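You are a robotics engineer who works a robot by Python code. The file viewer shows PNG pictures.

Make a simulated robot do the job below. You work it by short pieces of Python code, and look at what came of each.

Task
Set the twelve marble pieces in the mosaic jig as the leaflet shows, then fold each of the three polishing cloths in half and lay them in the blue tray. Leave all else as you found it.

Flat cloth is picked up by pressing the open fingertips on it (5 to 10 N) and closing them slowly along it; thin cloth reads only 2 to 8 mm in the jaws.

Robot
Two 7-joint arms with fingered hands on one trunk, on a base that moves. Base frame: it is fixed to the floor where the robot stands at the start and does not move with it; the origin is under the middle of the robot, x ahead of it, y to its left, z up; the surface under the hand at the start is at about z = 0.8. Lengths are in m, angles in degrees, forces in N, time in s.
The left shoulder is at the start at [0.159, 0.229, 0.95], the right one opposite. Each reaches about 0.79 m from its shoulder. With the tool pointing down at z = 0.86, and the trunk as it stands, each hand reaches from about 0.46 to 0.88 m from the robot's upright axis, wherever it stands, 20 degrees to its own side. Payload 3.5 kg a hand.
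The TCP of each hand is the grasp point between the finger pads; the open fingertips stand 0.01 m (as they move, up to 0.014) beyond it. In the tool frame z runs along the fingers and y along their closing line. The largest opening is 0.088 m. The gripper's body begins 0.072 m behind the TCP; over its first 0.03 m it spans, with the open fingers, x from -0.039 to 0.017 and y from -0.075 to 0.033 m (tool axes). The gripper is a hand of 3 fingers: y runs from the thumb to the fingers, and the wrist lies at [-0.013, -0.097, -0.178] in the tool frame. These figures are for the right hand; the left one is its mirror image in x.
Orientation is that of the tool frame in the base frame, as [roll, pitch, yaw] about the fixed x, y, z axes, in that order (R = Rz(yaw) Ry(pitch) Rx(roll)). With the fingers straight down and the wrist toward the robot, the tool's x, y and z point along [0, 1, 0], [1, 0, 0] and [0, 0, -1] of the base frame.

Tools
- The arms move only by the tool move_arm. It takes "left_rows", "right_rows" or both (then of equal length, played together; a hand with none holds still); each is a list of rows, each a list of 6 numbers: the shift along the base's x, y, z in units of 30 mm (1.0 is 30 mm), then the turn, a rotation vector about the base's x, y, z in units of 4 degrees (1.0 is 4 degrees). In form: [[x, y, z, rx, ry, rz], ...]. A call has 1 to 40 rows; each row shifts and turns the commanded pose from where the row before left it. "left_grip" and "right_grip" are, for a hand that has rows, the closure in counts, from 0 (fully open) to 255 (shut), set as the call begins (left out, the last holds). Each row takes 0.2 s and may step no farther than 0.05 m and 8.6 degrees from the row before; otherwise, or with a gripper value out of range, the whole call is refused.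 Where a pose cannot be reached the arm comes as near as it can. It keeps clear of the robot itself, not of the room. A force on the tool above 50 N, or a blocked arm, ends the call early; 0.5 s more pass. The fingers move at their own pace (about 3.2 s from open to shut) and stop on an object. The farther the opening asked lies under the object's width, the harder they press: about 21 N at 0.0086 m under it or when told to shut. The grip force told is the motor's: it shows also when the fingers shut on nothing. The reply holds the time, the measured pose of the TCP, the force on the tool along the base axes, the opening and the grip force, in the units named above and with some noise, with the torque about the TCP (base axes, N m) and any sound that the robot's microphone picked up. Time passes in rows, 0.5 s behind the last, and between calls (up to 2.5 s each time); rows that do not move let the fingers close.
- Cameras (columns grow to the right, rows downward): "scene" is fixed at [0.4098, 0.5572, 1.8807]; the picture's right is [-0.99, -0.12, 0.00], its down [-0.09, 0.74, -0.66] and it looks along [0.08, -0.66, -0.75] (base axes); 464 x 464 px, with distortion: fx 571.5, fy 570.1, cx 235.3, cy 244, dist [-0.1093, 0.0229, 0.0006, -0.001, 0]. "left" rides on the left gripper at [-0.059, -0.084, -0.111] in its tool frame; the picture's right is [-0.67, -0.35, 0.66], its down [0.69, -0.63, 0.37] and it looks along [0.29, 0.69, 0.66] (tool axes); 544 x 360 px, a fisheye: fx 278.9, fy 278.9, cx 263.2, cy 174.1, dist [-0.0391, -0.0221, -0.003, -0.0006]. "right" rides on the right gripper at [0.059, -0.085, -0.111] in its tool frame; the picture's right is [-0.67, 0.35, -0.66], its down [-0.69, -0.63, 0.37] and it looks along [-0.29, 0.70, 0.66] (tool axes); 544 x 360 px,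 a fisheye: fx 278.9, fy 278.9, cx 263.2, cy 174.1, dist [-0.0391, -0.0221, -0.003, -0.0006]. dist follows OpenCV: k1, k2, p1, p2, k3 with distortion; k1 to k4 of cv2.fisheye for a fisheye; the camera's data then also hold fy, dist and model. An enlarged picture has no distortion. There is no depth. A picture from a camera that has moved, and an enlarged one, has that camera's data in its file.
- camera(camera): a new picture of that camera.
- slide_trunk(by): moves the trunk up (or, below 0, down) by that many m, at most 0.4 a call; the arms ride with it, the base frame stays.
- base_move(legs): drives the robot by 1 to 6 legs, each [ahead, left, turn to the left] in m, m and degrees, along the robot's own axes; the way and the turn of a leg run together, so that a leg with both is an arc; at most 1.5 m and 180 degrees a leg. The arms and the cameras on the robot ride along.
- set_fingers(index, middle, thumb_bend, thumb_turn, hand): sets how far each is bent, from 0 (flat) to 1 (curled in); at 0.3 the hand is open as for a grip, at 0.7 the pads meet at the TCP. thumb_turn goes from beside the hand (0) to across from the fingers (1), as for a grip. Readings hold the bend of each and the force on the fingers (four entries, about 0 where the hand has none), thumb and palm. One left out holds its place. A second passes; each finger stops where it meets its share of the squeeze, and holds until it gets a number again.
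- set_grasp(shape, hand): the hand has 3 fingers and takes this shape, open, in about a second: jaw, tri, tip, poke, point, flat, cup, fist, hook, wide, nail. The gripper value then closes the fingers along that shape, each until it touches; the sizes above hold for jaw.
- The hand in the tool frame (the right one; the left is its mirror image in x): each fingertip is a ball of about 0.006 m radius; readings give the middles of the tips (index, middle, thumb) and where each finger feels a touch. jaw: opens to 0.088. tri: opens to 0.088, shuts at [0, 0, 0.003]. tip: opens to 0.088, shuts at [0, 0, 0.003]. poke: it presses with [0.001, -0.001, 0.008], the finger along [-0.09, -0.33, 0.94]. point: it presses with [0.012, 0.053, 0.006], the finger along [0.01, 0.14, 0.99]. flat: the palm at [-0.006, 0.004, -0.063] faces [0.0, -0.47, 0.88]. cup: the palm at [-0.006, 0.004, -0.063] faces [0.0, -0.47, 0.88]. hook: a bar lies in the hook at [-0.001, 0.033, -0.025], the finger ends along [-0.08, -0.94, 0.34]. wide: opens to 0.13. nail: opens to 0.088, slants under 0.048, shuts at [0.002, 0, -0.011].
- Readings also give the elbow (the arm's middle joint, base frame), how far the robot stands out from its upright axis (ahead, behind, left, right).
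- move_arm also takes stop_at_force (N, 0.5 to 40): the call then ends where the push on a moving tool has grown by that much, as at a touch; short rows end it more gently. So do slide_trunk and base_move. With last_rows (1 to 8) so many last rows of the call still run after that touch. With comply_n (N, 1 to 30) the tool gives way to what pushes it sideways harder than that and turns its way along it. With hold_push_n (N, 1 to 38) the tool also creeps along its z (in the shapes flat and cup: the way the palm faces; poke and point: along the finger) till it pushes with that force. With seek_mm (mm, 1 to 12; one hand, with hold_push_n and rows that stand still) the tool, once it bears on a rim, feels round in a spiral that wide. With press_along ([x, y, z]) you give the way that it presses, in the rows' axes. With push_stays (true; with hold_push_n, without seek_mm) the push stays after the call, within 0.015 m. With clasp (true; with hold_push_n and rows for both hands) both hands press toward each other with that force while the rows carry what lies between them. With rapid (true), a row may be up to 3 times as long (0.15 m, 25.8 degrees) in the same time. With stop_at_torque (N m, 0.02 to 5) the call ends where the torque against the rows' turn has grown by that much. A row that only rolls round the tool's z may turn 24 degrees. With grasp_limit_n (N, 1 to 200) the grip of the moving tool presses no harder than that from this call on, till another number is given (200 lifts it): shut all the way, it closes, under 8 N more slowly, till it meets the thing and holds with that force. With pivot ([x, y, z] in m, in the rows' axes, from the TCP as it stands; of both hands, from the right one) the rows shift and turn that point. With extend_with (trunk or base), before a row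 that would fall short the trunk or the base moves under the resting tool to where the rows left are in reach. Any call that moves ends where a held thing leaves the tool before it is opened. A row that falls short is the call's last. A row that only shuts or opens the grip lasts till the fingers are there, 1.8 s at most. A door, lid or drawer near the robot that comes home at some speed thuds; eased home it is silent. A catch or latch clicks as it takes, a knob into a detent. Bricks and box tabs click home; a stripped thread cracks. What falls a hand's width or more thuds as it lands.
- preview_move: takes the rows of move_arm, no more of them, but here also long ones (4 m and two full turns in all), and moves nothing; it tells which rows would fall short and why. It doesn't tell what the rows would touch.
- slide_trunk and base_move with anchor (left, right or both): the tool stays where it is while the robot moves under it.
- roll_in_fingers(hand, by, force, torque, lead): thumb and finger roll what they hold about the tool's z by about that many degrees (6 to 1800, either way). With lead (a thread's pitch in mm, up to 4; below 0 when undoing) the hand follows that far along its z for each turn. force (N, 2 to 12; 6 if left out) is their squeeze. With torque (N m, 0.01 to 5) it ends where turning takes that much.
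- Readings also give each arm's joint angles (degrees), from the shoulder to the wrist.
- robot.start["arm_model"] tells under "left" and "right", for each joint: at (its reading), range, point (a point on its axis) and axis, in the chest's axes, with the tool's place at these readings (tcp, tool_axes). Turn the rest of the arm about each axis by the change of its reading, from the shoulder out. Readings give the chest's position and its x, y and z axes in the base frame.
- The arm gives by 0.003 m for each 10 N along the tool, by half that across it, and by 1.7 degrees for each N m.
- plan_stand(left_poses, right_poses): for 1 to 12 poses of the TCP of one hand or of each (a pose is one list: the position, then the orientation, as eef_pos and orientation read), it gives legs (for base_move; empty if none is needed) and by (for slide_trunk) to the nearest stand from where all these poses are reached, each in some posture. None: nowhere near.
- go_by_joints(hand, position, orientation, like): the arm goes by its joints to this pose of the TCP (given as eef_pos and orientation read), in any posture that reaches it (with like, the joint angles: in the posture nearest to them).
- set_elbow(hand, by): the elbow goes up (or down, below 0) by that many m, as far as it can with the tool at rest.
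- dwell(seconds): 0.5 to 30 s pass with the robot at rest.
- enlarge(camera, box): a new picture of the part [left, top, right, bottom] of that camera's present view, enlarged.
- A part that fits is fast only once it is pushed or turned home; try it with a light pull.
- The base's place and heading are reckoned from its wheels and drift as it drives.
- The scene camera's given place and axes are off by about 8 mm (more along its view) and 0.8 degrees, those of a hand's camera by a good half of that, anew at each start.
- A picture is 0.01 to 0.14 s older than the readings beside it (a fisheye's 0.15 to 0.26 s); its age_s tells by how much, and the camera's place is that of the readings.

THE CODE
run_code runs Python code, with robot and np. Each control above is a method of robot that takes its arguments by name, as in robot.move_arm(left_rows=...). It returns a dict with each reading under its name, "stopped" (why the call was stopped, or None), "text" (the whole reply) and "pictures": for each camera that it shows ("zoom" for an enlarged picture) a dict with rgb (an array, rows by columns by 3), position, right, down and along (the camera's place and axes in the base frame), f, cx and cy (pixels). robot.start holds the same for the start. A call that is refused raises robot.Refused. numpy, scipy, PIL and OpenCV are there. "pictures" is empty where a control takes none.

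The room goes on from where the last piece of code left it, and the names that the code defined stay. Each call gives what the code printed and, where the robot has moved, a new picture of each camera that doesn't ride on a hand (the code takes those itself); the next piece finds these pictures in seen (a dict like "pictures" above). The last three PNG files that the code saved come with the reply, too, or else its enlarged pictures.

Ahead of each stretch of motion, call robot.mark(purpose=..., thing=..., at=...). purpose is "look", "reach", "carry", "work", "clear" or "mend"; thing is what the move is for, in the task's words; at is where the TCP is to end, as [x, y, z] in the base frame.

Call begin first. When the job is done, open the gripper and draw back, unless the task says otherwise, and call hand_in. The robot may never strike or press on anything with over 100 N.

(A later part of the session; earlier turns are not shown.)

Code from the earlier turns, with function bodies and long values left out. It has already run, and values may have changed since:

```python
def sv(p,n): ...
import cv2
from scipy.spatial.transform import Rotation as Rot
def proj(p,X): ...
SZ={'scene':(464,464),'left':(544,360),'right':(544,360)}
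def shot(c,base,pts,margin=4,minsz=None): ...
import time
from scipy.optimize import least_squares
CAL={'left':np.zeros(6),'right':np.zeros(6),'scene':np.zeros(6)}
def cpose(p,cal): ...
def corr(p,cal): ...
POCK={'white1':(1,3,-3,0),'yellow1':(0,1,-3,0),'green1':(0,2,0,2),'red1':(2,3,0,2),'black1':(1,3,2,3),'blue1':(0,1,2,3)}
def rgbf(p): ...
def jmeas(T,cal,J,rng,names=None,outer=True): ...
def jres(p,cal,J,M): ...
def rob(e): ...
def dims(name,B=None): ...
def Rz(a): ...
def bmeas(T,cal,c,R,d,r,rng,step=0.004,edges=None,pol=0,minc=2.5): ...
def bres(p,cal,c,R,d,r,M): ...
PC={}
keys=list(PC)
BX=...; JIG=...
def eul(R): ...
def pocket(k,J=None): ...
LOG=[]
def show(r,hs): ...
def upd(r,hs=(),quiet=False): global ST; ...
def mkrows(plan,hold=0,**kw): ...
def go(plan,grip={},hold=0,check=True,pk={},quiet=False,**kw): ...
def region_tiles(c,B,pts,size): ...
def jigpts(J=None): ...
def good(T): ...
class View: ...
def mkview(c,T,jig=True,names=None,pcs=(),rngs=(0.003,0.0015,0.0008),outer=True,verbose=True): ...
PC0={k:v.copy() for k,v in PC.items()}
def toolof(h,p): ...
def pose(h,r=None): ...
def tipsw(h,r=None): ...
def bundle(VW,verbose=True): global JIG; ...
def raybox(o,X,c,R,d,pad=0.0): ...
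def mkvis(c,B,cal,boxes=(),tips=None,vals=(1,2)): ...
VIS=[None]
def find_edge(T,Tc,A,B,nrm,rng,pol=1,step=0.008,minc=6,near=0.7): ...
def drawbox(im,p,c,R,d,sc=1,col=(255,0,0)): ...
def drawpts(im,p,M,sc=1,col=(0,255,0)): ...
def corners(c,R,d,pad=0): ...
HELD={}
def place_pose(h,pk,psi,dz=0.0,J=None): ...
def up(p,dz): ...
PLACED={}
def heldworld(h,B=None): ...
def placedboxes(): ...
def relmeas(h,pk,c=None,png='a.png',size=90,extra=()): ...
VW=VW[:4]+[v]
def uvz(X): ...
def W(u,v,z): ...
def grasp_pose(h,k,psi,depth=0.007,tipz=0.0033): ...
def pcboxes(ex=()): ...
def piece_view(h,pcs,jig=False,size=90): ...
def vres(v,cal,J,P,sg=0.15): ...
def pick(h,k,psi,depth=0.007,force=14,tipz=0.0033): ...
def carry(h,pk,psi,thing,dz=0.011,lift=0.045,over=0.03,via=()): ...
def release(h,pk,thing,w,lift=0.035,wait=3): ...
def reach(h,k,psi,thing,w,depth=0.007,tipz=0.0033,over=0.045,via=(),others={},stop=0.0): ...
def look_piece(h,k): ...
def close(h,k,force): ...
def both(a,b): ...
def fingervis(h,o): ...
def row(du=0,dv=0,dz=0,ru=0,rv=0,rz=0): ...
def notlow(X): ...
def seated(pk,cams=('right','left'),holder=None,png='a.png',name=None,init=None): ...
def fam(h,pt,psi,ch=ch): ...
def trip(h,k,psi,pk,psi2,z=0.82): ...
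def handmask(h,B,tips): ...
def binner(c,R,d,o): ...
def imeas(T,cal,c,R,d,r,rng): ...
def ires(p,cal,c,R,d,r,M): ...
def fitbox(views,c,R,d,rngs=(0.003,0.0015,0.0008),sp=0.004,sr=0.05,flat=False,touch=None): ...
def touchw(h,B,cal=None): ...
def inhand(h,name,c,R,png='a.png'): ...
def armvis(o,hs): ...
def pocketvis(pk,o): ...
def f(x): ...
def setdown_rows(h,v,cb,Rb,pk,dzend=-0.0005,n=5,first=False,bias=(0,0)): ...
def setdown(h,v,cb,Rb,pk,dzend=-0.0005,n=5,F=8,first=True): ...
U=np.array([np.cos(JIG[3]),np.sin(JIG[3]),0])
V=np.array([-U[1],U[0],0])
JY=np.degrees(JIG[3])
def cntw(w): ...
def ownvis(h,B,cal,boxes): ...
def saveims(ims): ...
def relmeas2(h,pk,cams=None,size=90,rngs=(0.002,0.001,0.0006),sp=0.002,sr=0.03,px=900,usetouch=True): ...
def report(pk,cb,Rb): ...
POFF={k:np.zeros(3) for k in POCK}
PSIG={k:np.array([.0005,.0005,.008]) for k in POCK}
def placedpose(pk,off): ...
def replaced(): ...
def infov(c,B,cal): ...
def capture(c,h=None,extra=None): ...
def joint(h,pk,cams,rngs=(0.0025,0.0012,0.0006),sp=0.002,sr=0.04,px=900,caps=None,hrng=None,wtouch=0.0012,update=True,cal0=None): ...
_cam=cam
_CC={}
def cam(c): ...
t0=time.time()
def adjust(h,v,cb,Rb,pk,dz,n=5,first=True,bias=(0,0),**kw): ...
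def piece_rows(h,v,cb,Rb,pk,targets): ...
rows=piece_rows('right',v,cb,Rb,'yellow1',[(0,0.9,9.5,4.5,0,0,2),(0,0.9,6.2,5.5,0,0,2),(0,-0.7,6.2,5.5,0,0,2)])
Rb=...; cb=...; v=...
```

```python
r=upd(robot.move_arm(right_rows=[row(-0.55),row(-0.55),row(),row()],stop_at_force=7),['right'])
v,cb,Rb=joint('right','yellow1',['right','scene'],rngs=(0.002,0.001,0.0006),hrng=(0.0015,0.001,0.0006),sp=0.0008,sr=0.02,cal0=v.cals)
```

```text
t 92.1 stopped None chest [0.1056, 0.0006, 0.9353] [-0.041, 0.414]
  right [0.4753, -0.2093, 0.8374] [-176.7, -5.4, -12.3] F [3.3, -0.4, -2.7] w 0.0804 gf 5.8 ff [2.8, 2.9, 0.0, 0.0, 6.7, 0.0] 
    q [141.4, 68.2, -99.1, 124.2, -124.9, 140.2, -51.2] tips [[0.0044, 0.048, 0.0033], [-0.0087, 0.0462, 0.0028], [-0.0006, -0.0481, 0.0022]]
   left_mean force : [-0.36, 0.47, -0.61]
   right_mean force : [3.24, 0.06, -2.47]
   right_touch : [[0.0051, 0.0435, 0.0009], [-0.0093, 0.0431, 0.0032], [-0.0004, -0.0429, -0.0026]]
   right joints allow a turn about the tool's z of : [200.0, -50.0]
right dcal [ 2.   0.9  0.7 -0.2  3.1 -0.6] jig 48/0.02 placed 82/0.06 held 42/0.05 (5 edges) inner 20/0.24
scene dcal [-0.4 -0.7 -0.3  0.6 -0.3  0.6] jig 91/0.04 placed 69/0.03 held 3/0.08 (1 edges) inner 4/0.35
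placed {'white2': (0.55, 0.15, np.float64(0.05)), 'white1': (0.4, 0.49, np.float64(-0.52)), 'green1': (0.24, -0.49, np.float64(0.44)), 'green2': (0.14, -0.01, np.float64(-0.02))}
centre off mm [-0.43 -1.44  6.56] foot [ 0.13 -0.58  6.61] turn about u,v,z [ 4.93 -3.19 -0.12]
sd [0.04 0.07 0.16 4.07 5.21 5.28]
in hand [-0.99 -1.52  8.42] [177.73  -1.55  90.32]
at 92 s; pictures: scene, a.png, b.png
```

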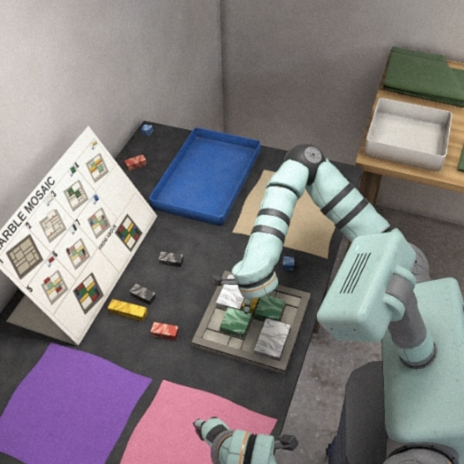

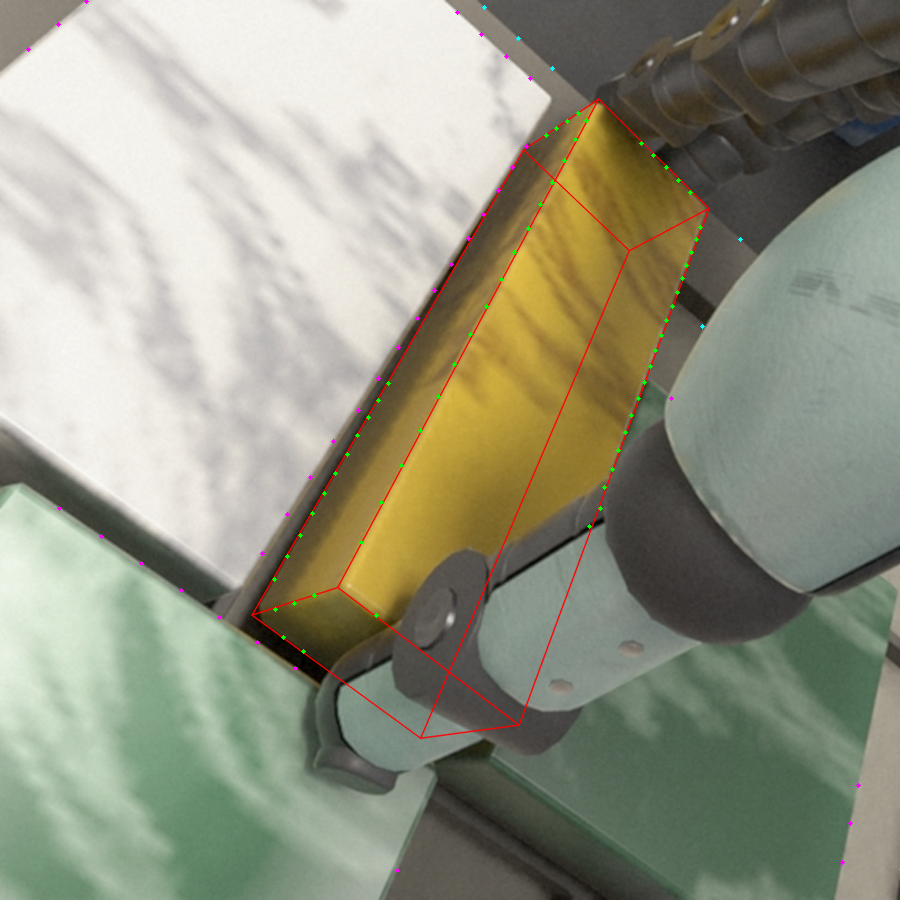

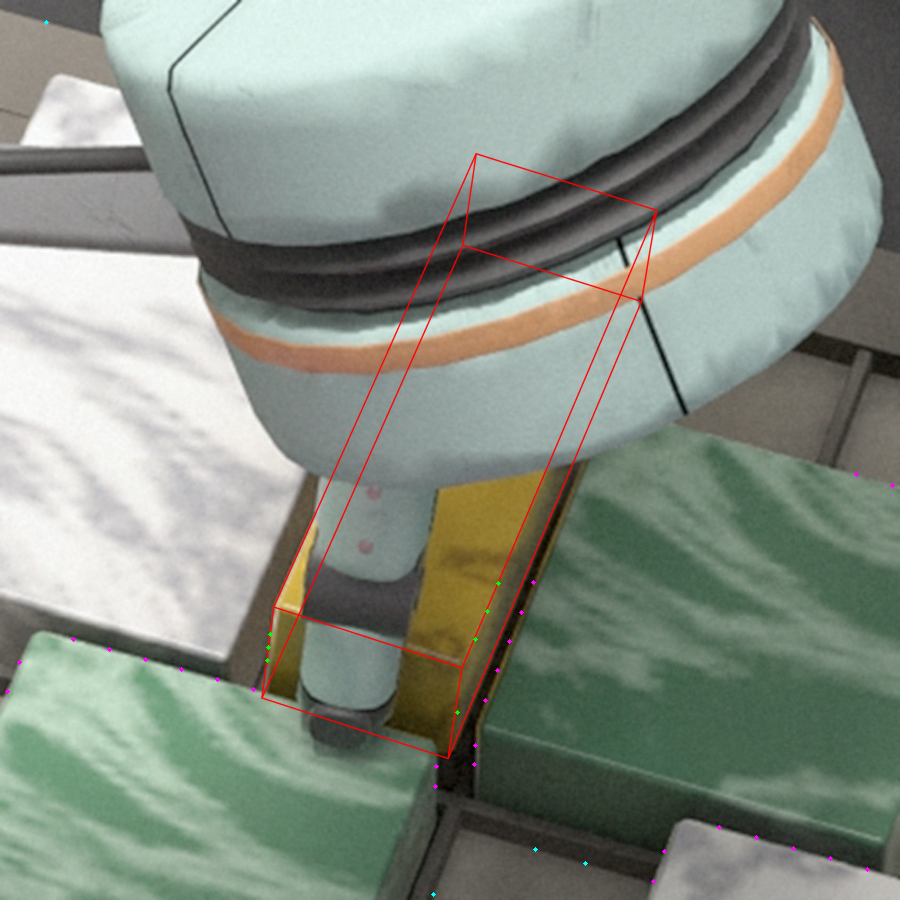

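```python
p0,R0=pose('right'); robot.mark(purpose='clear',thing='yellow marble piece',at=up(p0,0.03).tolist())
r=upd(robot.move_arm(right_rows=[[0]*6]*3+[row(dz=8),row(dz=14),row(dz=10)]+[[0]*6],right_grip=cntw(0.095)),['right']); print(r['text'][-400:])
HELD.pop('right'); PC.pop('yellowB'); PLACED['yellow1']=None; replaced()
def check(pk,cams,**kw):
    "free fit of a placed piece, to see whether it lies flat on the floor"
    v=joint(None,None,cams,update=False,**kw); c0,R0=PLACED[pk]; d=dims(pk); views=[]
    others=[(c,R,dims(k)) for k,(c,R) in PLACED.items() if k!=pk]
    for c,(B,T) in zip(cams,v.caps):
        cal=v.cals[c]; o=cpose(B,cal)[0]; vis=both(both(infov(c,B,cal),armvis(o,[x for x in('left','right') if x!=c])),both(notlow,mkvis(c,B,cal,others)))
        for x in('left','right'):
            if x!=c: vis=both(vis,fingervis(x,o))
        views.append((T,cal,vis))
    cb,Rb,Ms,info,sd=fitbox(views,c0,R0,d,rngs=(0.002,0.001,0.0006),sp=0.002,sr=0.04); report(pk,cb,Rb); print(info,(sd*1000).round(1)); ims=[]
    for c,(B,T),M in zip(cams,v.caps,Ms):
        z=corr(shot(c,corr(B,v.cals[c]),corners(cb,Rb,d,0.012)),v.cals[c]); sc=800/z['rgb'].shape[0]; im=cv2.resize(z['rgb'],(800,800),interpolation=cv2.INTER_CUBIC)
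        im=(255*(im/255.)**0.75).astype(np.uint8); drawbox(im,z,*PLACED[pk],d,sc); drawpts(im,z,M,sc); ims.append(im)
    saveims(ims)
check('yellow1',['right','scene'],cal0=v.cals)
```

```text
t 94.9 stopped None chest [0.1055, 0.0005, 0.9353] [-0.041, 0.414]
  right [0.4749, -0.21, 0.8687] [-176.3, -5.2, -12.4] F [2.9, 0.0, -1.7] w 0.0934 gf 0.0 ff [0.0, 0.1, 0.0, 0.0, 0.0, 0.0] 
    q [147.3, 69.1, -100.7, 122.2, -123.5, 143.2, -56.9] tips [[0.0046, 0.0507, 0.0024], [-0.0089, 0.0545, 0.0024], [0.0004, -0.0537, -0.001]]
   right joints allow a turn about the tool's z of : [200.0, -60.0]
 69.1, -100.7, 122.2, -123.5, 143.2, -56.9]
right_elbow: [0.366, -0.389, 1.103]
right joints allow a turn about the tool's z of: [200.0, -60.0]
trunk travel left (down, up): [-0.041, 0.414]
robot x, y, heading: [-0.0017, -0.0001, 0.1]
stands out: [0.56, 0.25, 0.56, 0.46]
chest position: [0.1055, 0.0005, 0.9353]
chest axes: [[0.8993, -0.0002, -0.4373], [0.0, 1.0, -0.0005], [0.4373, 0.0005, 0.8993]]
right dcal [ 1.9  1.3  0.4 -0.   1.7 -0.1] jig 67/0.03 placed 102/0.04
scene dcal [-0.2 -1.  -0.3  0.8 -0.1  0.6] jig 96/0.03 placed 92/0.05
placed {'white2': (0.55, 0.14, np.float64(0.09)), 'white1': (0.42, 0.42, np.float64(-0.44)), 'green1': (0.32, -0.5, np.float64(0.43)), 'green2': (0.07, -0.05, np.float64(-0.19)), 'yellow1': (-0.39, -0.51, np.float64(0.14))}
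centre off mm [-0.42 -0.65 -0.05] foot [-0.48 -0.6  -0.05] turn about u,v,z [0.28 0.33 0.06]
['32 pts 3 edges med 0.02 | inner 21 med 0.14', '2 pts 1 edges med 0.01 | inner 14 med 0.06'] [ 0.1  0.2  0.2  5.4 12.1  1.9]
at 95 s; pictures: scene, a.png, b.png
```

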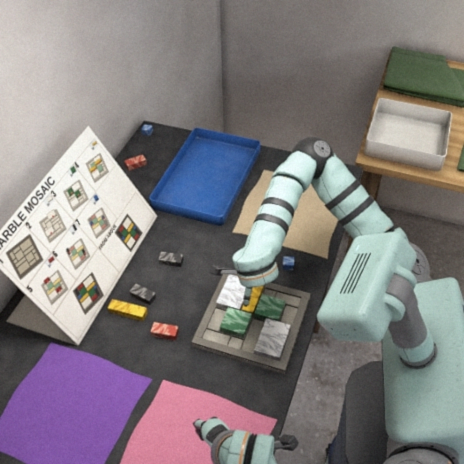

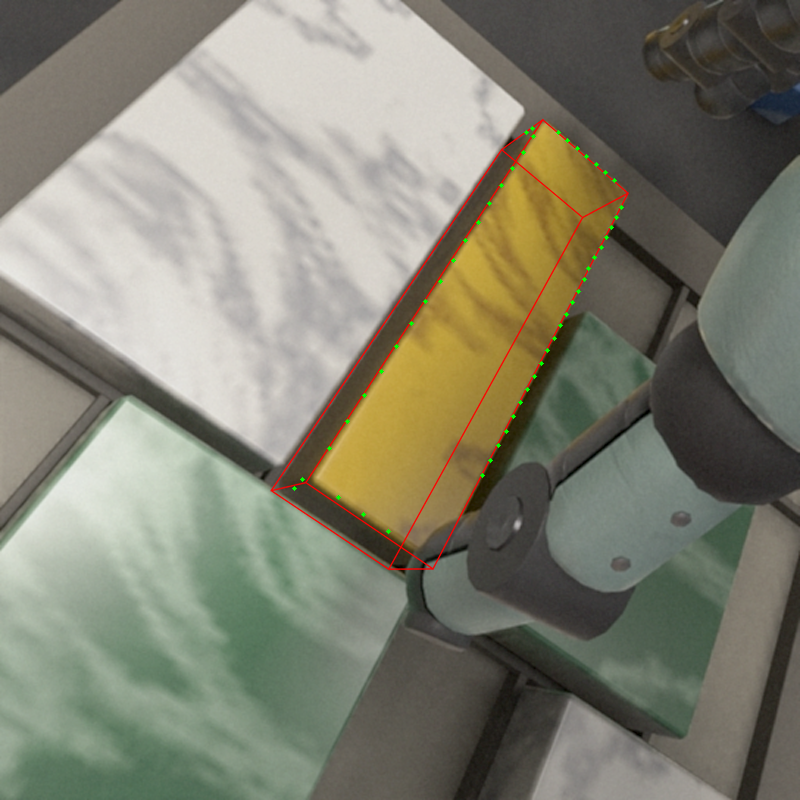

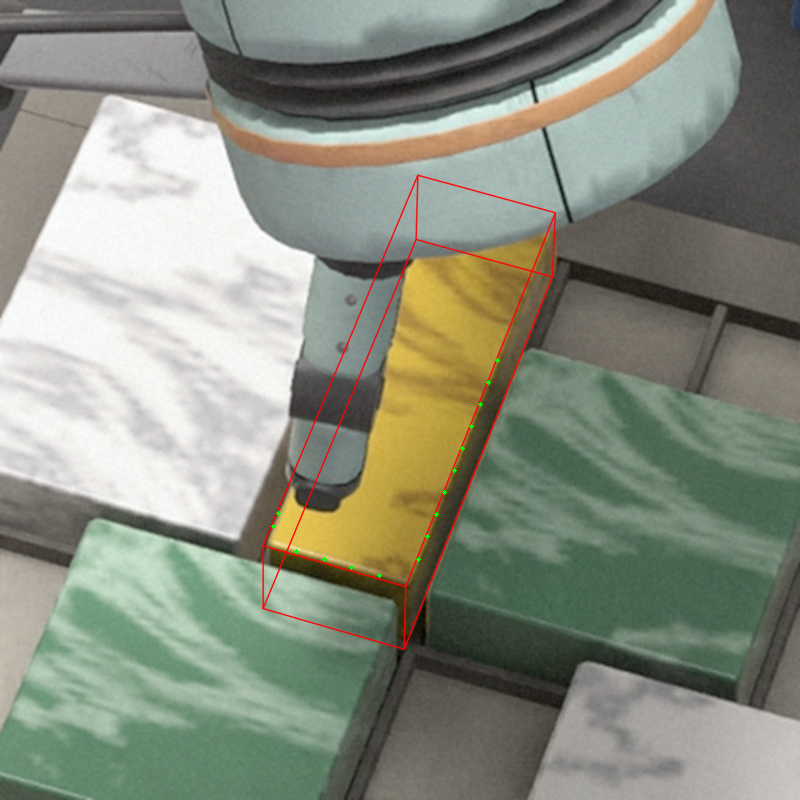

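```python
POFF['yellow1']=np.array([-0.0004,-0.00055,0.002]); PSIG['yellow1']=np.array([.00015,.00015,.003]); replaced()
def tcp_err(h,v):
    p,Rt=toolof(h,v.p); o0,Rc0=cpose(v.p,CAL[h]);o1,Rc1=cpose(v.p,v.cal); return o1+Rc1.T@Rc0@(p-o0)-p
ERR102=tcp_err('right',v); print('true-told',uvz(ERR102)*1000)
a=np.degrees(PC['yellowA'][2]); pg,Rg=grasp_pose('right','yellowA',a); pg[2]=0.8180; Rg=Rg@Rot.from_euler('x',-1.8,degrees=True).as_matrix()
robot.mark(purpose='reach',thing='yellow marble piece',at=pg.tolist())
r=go({'right':[(up(pg,0.05)-0.006*U,Rg),(up(pg,0.022),Rg,0.014),(pg,Rg,0.012)]},hold=1)
print((pose('right')[0]-pg)*1000); look_piece('right','yellowA'); sv(cam('right'),'a.png')
```

```text
true-told [-1.81824426 -0.49016369  0.02178569]
t 99.6 stopped None chest [0.106, 0.0006, 0.9352] [-0.041, 0.414]
  right [0.7592, -0.1454, 0.8187] [178.2, -0.1, 80.5] F [0.9, -0.7, -0.2] w 0.0939 gf 0.0 ff [0.0, 0.1, 0.1, 0.1, 0.0, 0.0] 
    q [128.2, 53.1, -97.4, 76.2, -125.5, 73.8, -132.9] tips [[0.0052, 0.0521, 0.0005], [-0.0089, 0.0545, 0.0024], [0.0004, -0.0537, -0.001]]
   right joints allow a turn about the tool's z of : [70.0, -30.0]
[1.44028558 1.11600734 0.51728612]
piece in tool frame [-2.6 -2.5  9.1] eul [-0.7  0.1 -9.8] tool [ 1.783e+02 -1.000e-01  8.050e+01] ['60 pts 5 edges med 0.05 | inner 20 med 0.10'] [0.1 0.2 0.3 7.5 6.1 2.4]
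at 100 s; pictures: scene, a.png
```

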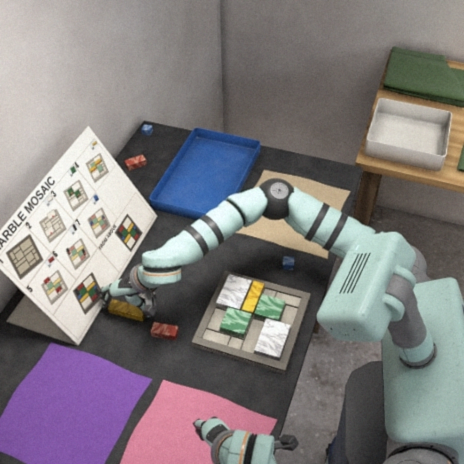

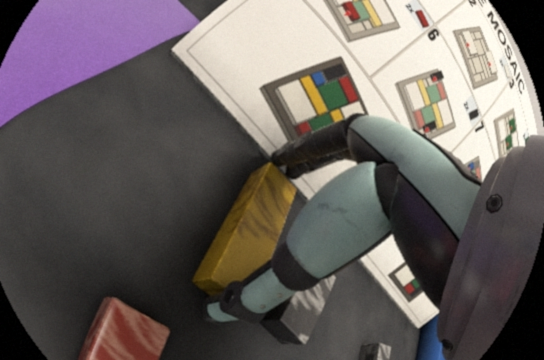

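```python
r=upd(robot.move_arm(right_rows=[row(-1.3,-1.0,-1.0)]),['right'],quiet=True)
c,R=close('right','yellowA',6.5)
def carry(h,pk,psi,thing,dz=0.011,lift=0.045,over=0.03,via=(),err=np.zeros(3),others={}):
    p0,R0=pose(h); p1,R1=place_pose(h,pk,psi,dz); p1=p1-err
    robot.mark(purpose='carry',thing=thing,at=up(p1,-dz).tolist())
    r=go({h:[(up(p0,lift),R0,0.018),*via,(up(p1,over),R1),(p1,R1,0.014)],**others},hold=2)
    if r is not None: print('off',((pose(h)[0]-p1)*1000).round(1))
    return r
r=carry('right','yellow2',JY-90,'yellow marble piece',dz=0.022,lift=0.055,over=0.02,err=ERR102)
if r: v,cb,Rb=joint('right','yellow2',['right','scene','left'],cal0=v.cals,sr=0.06)
```

```text
t 101.9 stopped None chest [0.1059, 0.0008, 0.9353] [-0.041, 0.414]
  right [0.757, -0.1467, 0.8178] [178.2, -0.1, 80.5] F [1.8, 0.6, 0.6] w 0.0848 gf 6.7 ff [3.4, 3.4, 0.0, 0.0, 6.1, 0.0] 
    q [128.2, 53.6, -97.4, 77.1, -125.8, 73.8, -132.4] tips [[0.0048, 0.0487, 0.002], [-0.0095, 0.0483, 0.0034], [-0.0004, -0.0481, 0.0018]]
   left_mean force : [0.25, 0.76, -1.1]
   right_mean force : [0.72, -0.2, 0.4]
   right_touch : [[0.0045, 0.0431, 0.0004], [-0.0092, 0.0441, 0.0033], [0.001, -0.0418, -0.0025]]
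   right joints allow a turn about the tool's z of : [70.0, -30.0]
in hand [-2.2 -0.1  8.4] world eul [-0.08  0.1  -9.98] c [ 0.7565 -0.1497  0.8093] ['55 pts 5 edges med 0.05 | inner 18 med 0.16', 'touch [-0.5  0.7 -1.3]'] sd [0.2 0.1 0.2 3.6 3.6 1.8]
t 106.7 stopped None chest [0.1061, 0.0009, 0.9344] [-0.041, 0.414]
  right [0.4679, -0.1118, 0.8528] [178.1, -0.6, -11.9] F [0.2, -0.9, -2.2] w 0.0854 gf 5.8 ff [2.7, 2.7, 0.0, 0.0, 5.3, 0.0] 
    q [145.5, 46.9, -98.7, 109.1, -115.5, 145.0, -51.5] tips [[0.0055, 0.0491, 0.0038], [-0.0095, 0.0483, 0.0034], [0.0003, -0.0487, 0.0014]]
   left_mean force : [0.1, 1.04, -1.04]
   right_mean force : [0.44, -0.4, -1.99]
   right_touch : [[0.0052, 0.0431, 0.0014], [-0.01, 0.0437, 0.0032], [0.0009, -0.0432, -0.0012]]
   right joints allow a turn about the tool's z of : [220.0, -150.0]
off [-0.5 -0.  -0. ]
right dcal [ 1.7  1.5  0.9  0.1  1.4 -0.5] jig 69/0.02 placed 110/0.08 held 53/0.03 (5 edges) inner 19/0.09
scene dcal [-0.2 -0.  -0.2  0.  -0.2 -0.1] jig 59/0.01 placed 30/0.03 held - (0 edges) inner -
left dcal [ 0.5  0.8  0.2 -1.2 -2.5  0.4] jig 47/0.03 placed 27/0.09 held 8/0.12 (3 edges) inner 6/0.42
placed {'white2': (0.57, 0.15, np.float64(0.0)), 'white1': (0.39, 0.43, np.float64(-0.48)), 'green1': (0.3, -0.37, np.float64(0.3)), 'green2': (0.17, -0.0, np.float64(-0.01)), 'yellow1': (-0.46, -0.55, np.float64(0.23))}
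centre off mm [-1.18  0.13 20.32] foot [-1.34 -0.07 20.33] turn about u,v,z [-1.09  0.9   0.47]
sd [0.04 0.07 0.16 3.97 4.58 5.2 ]
in hand [-2.62 -0.11  9.79] [178.51  -0.79  89.79]
at 107 s; pictures: scene, a.png, b.png, c.png
```

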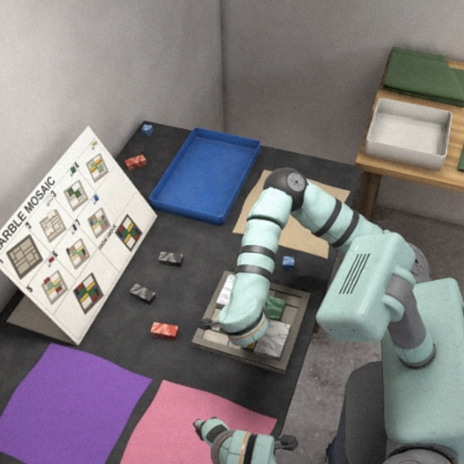

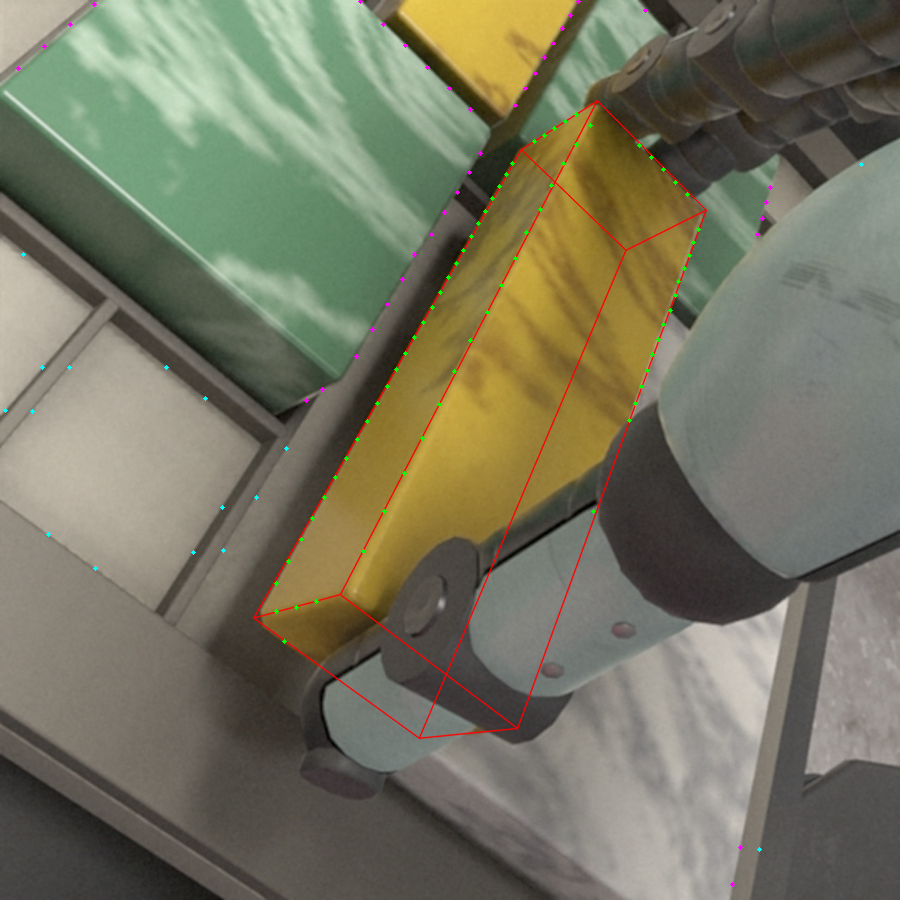

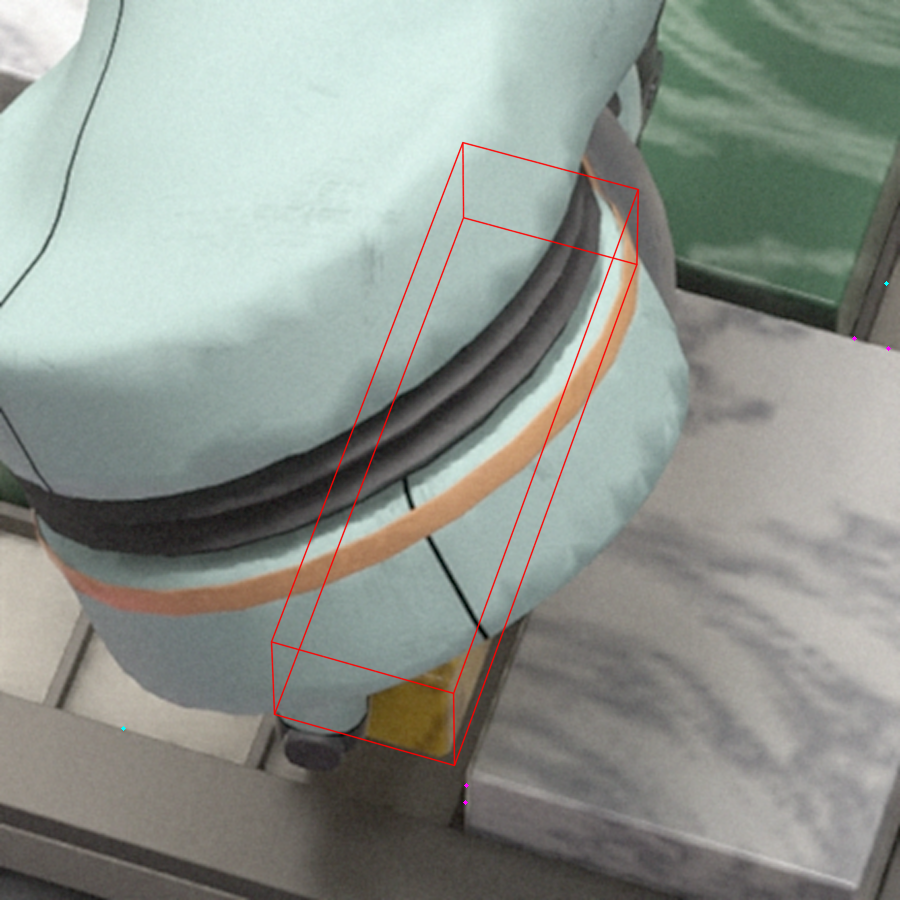

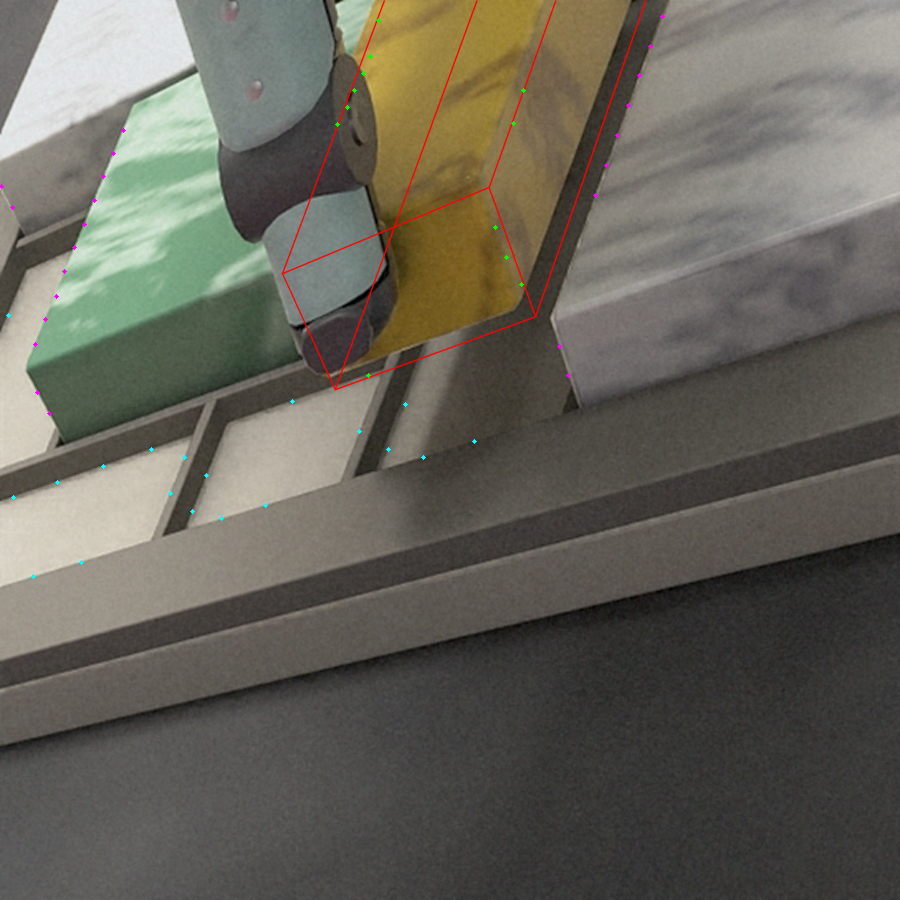

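```python
_rgbf=rgbf; CH=[None]
def rgbf(p):
    C=_rgbf(p)
    if CH[0] is None: return C
    key='ch'+CH[0]
    if key not in p:
        g={'yellow':(C[...,0]+C[...,1])/2-C[...,2],'red':C[...,0]-C[...,1],'blue':C[...,2]-C[...,0]}[CH[0]]
        p[key]=np.stack([g*1.5,g*1.5,C.mean(2)*0.5],-1)
    return p[key]
_bm=bmeas
def bmeas(T,cal,c,R,d,r,rng,step=0.004,edges=None,pol=0,minc=2.5):
    CH[0]=HCOL[0] if step==0.003 else None
    M=_bm(T,cal,c,R,d,r,rng,step,edges,pol,minc); CH[0]=None; return M
HCOL=['yellow']
v,cb,Rb=joint('right','yellow2',['right','left'],cal0=v.cals,caps=[v.caps[0],v.caps[2]],sr=0.06,rngs=(0.001,0.001,0.001,0.0006),hrng=(0.001,0.0025,0.0012,0.0006),wtouch=0)
```

```text
right dcal [ 1.7  1.5  0.9  0.1  1.3 -0.4] jig 69/0.02 placed 110/0.05 held 54/0.07 (5 edges) inner 19/0.13
left dcal [ 0.4  1.1  0.5 -2.5 -2.5 -0.1] jig 48/0.02 placed 29/0.11 held 31/0.11 (3 edges) inner 11/0.58
placed {'white2': (0.55, 0.12, np.float64(-0.09)), 'white1': (0.39, 0.4, np.float64(-0.49)), 'green1': (0.3, -0.31, np.float64(0.23)), 'green2': (0.18, -0.01, np.float64(-0.0)), 'yellow1': (-0.45, -0.55, np.float64(0.27))}
centre off mm [-0.47  1.13 21.87] foot [-0.81  1.15 21.88] turn about u,v,z [0.13 1.91 0.12]
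sd [0.03 0.05 0.11 2.5  4.68 4.61]
in hand [-1.91 -1.06  8.23] [177.5   -2.    90.17]
at 107 s; pictures: a.png, b.png
```

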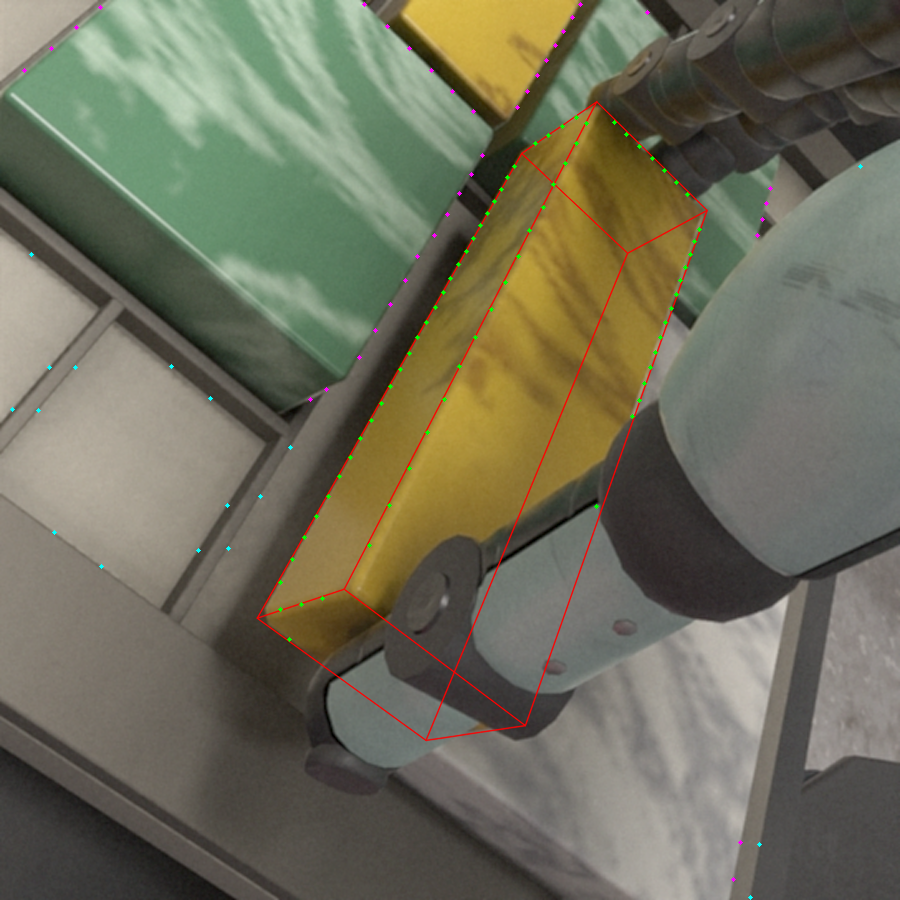

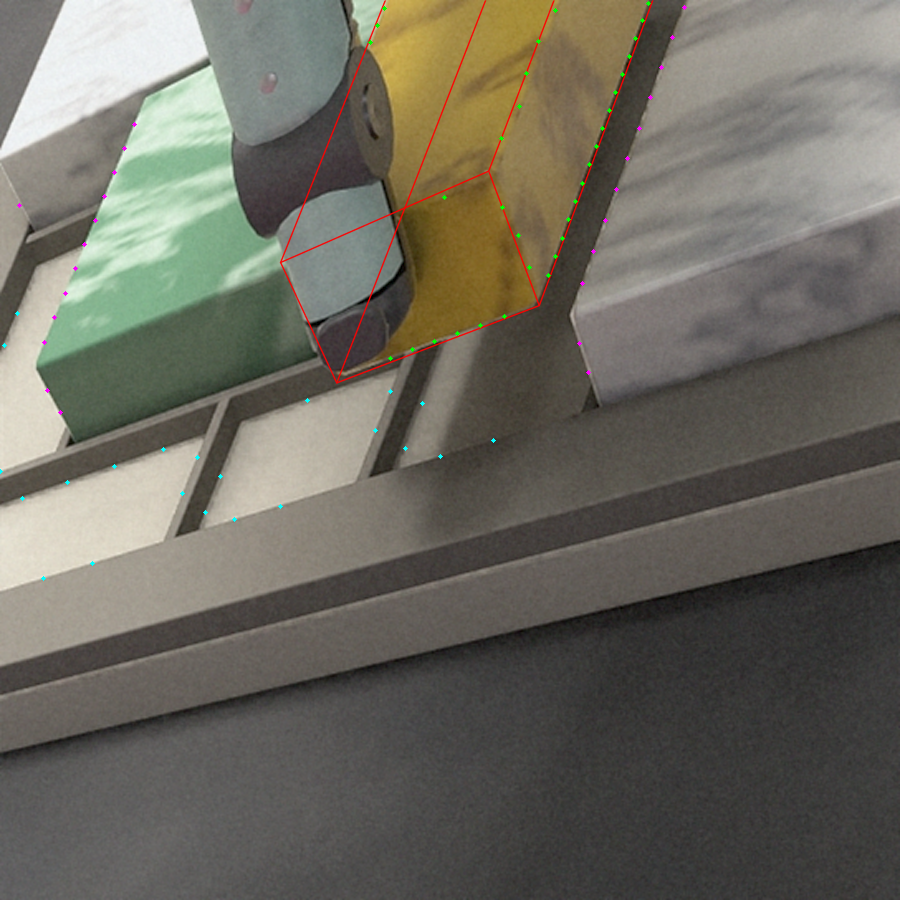

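```python
for k in keys:
    ws=[w for w in VW if k in w.pcs and w.pcs[k]]
    def f(x):
        d=dims(k)+x[3:6]; c=np.array([x[0],x[1],BX[3]+d[2]/2]); 
        return np.r_[np.concatenate([rob(bres(w.p,w.cal if w.c!='scene' else CAL['scene'],c,Rz(x[2]),d,x[6],w.pcs[k])/0.1) for w in ws]),(x[6]-0.0017)/0.0005]
    s=least_squares(f,np.r_[PC0[k],0,0,0,0.0017],x_scale=1e-3); sd=np.sqrt(np.diag(np.linalg.inv(s.jac.T@s.jac)))
    print(k,len(ws),'dims off',(s.x[3:6]*1000).round(2),'r',round(s.x[6]*1000,2),'sd',(sd[3:]*1000).round(2),np.median(np.abs(s.fun)).round(2))
HCOL=[None]
v,cb,Rb=joint('right','yellow2',['right','left'],cal0=v.cals,caps=v.caps,sr=0.06,rngs=(0.001,0.001,0.0006),hrng=(0.001,0.001,0.0007),wtouch=0)
```

```text
whiteA 3 dims off [-0.01  0.1   0.03] r 1.82 sd [0.06 0.05 0.03 0.07] 0.42
whiteB 4 dims off [-0.   -0.08  0.1 ] r 1.76 sd [0.06 0.06 0.04 0.07] 0.38
greenA 3 dims off [0.01 0.06 0.07] r 1.82 sd [0.09 0.05 0.06 0.1 ] 0.38
greenB 4 dims off [-0.22 -0.16  0.02] r 1.63 sd [0.07 0.04 0.04 0.07] 0.37
yellowA 3 dims off [0.05 0.07 0.02] r 1.87 sd [0.08 0.05 0.04 0.08] 0.44
yellowB 3 dims off [-0.23 -0.16 -0.04] r 1.59 sd [0.08 0.05 0.04 0.08] 0.5
redA 4 dims off [-0.2  -0.04 -0.02] r 1.74 sd [0.08 0.05 0.04 0.08] 0.43
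blackA 3 dims off [ 0.43 -0.05 -0.13] r 1.6 sd [0.1  0.05 0.07 0.12] 0.58
blackB 4 dims off [0.18 0.03 0.02] r 1.88 sd [0.07 0.04 0.06 0.1 ] 0.71
blueA 2 dims off [ 0.04  0.12 -0.09] r 1.93 sd [0.06 0.09 0.13 0.15] 0.4
right dcal [ 1.7  1.4  0.9  0.1  1.3 -0.4] jig 69/0.02 placed 110/0.05 held 55/0.07 (5 edges) inner 19/0.15
left dcal [ 0.3  1.1  0.4 -2.4 -2.6 -0.2] jig 47/0.02 placed 29/0.09 held 32/0.09 (3 edges) inner 9/0.16
placed {'white2': (0.52, 0.1, np.float64(-0.13)), 'white1': (0.39, 0.39, np.float64(-0.5)), 'green1': (0.3, -0.29, np.float64(0.19)), 'green2': (0.18, -0.02, np.float64(0.0)), 'yellow1': (-0.45, -0.55, np.float64(0.29))}
centre off mm [-0.45  1.12 21.84] foot [-0.85  1.13 21.84] turn about u,v,z [0.06 2.26 0.13]
sd [0.03 0.05 0.12 2.79 4.83 5.07]
in hand [-1.89 -1.05  8.26] [177.15  -1.94  90.15]
at 107 s; pictures: a.png, b.png
```

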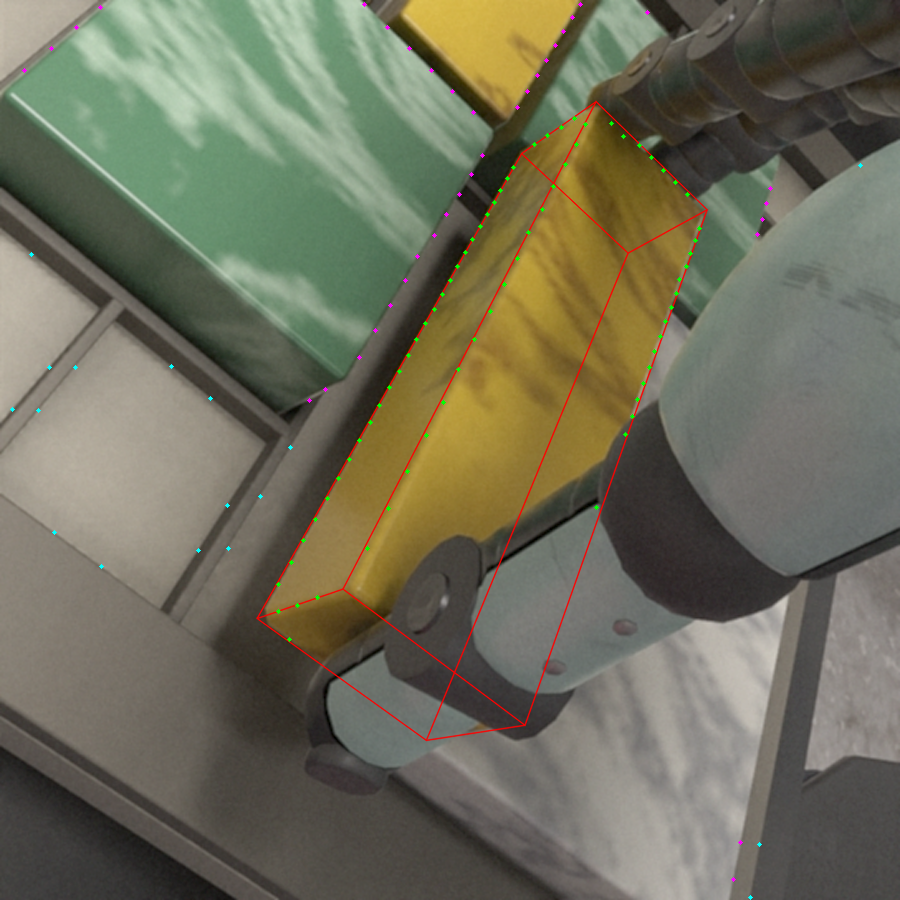

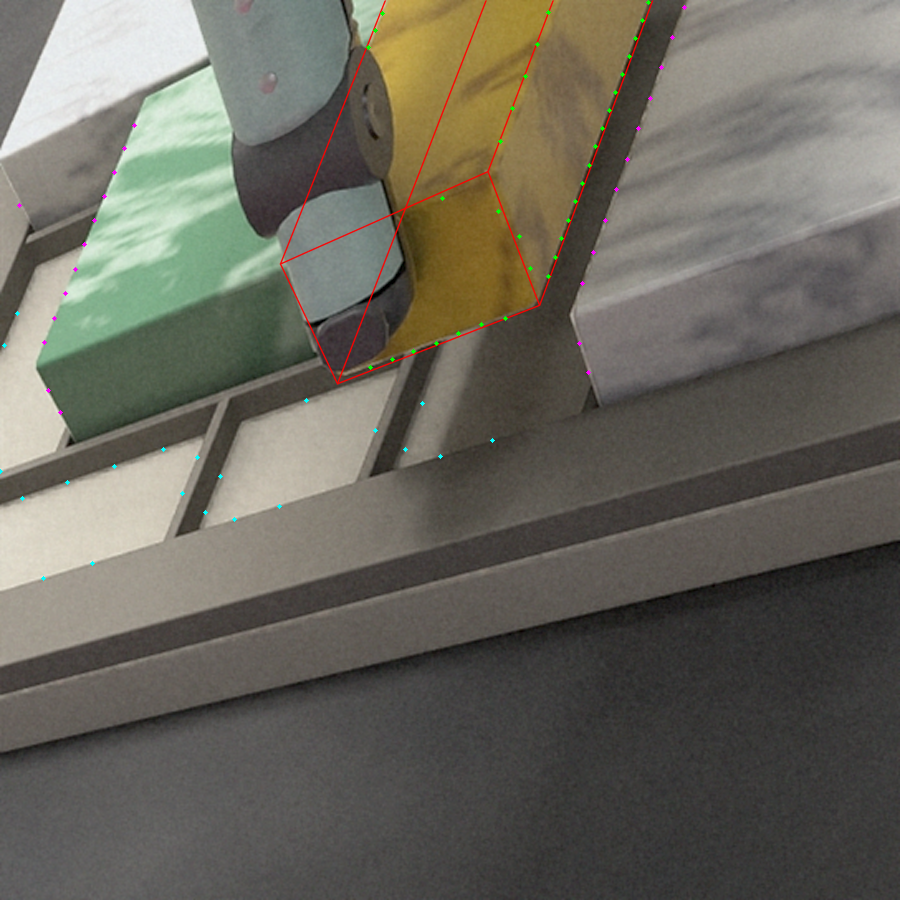

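```python
rows=piece_rows('right',v,cb,Rb,'yellow2',[(0,-0.4,19,-1.5,0,0,1),(0,-0.8,10.5,-5.5,0,0,3)])
r=upd(robot.move_arm(right_rows=rows+[[0]*6]*2),['right'])
v,cb,Rb=joint('right','yellow2',['right','left'],cal0=v.cals,sp=0.0006,sr=0.015,rngs=(0.0015,0.001,0.0006),hrng=(0.0012,0.0015,0.0007),wtouch=0)
```

```text
step mm [ 0.12 -1.04 -2.76] turn [-1.56 -2.26 -0.1 ]
step mm [-0.01  0.88 -8.53] turn [-4.  0.  0.]
t 108.0 stopped None chest [0.1061, 0.001, 0.9344] [-0.041, 0.414]
  right [0.468, -0.1113, 0.8412] [172.6, -2.7, -11.7] F [2.6, -0.6, -2.2] w 0.0854 gf 6.3 ff [2.6, 2.8, 0.0, 0.1, 5.5, 0.1] 
    q [146.4, 42.3, -102.6, 108.1, -117.1, 146.6, -51.0] tips [[0.0055, 0.0491, 0.0038], [-0.0095, 0.0483, 0.0034], [0.0003, -0.0487, 0.0014]]
   left_mean force : [0.47, 0.97, -1.23]
   right_mean force : [2.51, -0.75, -2.15]
   right_touch : [[0.0043, 0.044, 0.0008], [-0.0098, 0.044, 0.0032], [0.0011, -0.0429, -0.0026]]
   right joints allow a turn about the tool's z of : [220.0, -160.0]
right dcal [1.6 0.8 0.6 1.4 1.  2.1] jig 62/0.02 placed 109/0.05 held 42/0.05 (5 edges) inner 19/0.12
left dcal [ 0.4  0.6  0.2 -0.3 -1.1  0.6] jig 41/0.02 placed 31/0.09 held 7/0.11 (2 edges) inner 14/0.18
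placed {'white2': (0.53, 0.1, np.float64(-0.07)), 'white1': (0.35, 0.3, np.float64(-0.53)), 'green1': (0.24, -0.35, np.float64(0.22)), 'green2': (0.23, -0.03, np.float64(0.01)), 'yellow1': (-0.35, -0.53, np.float64(0.33))}
centre off mm [-0.    0.23  9.95] foot [-0.   -0.68  9.99] turn about u,v,z [-5.23  0.02  0.08]
sd [0.04 0.07 0.21 3.23 4.77 4.8 ]
in hand [-2.1  -0.53  8.79] [177.36  -2.06  90.18]
at 108 s; pictures: scene, a.png, b.png
```

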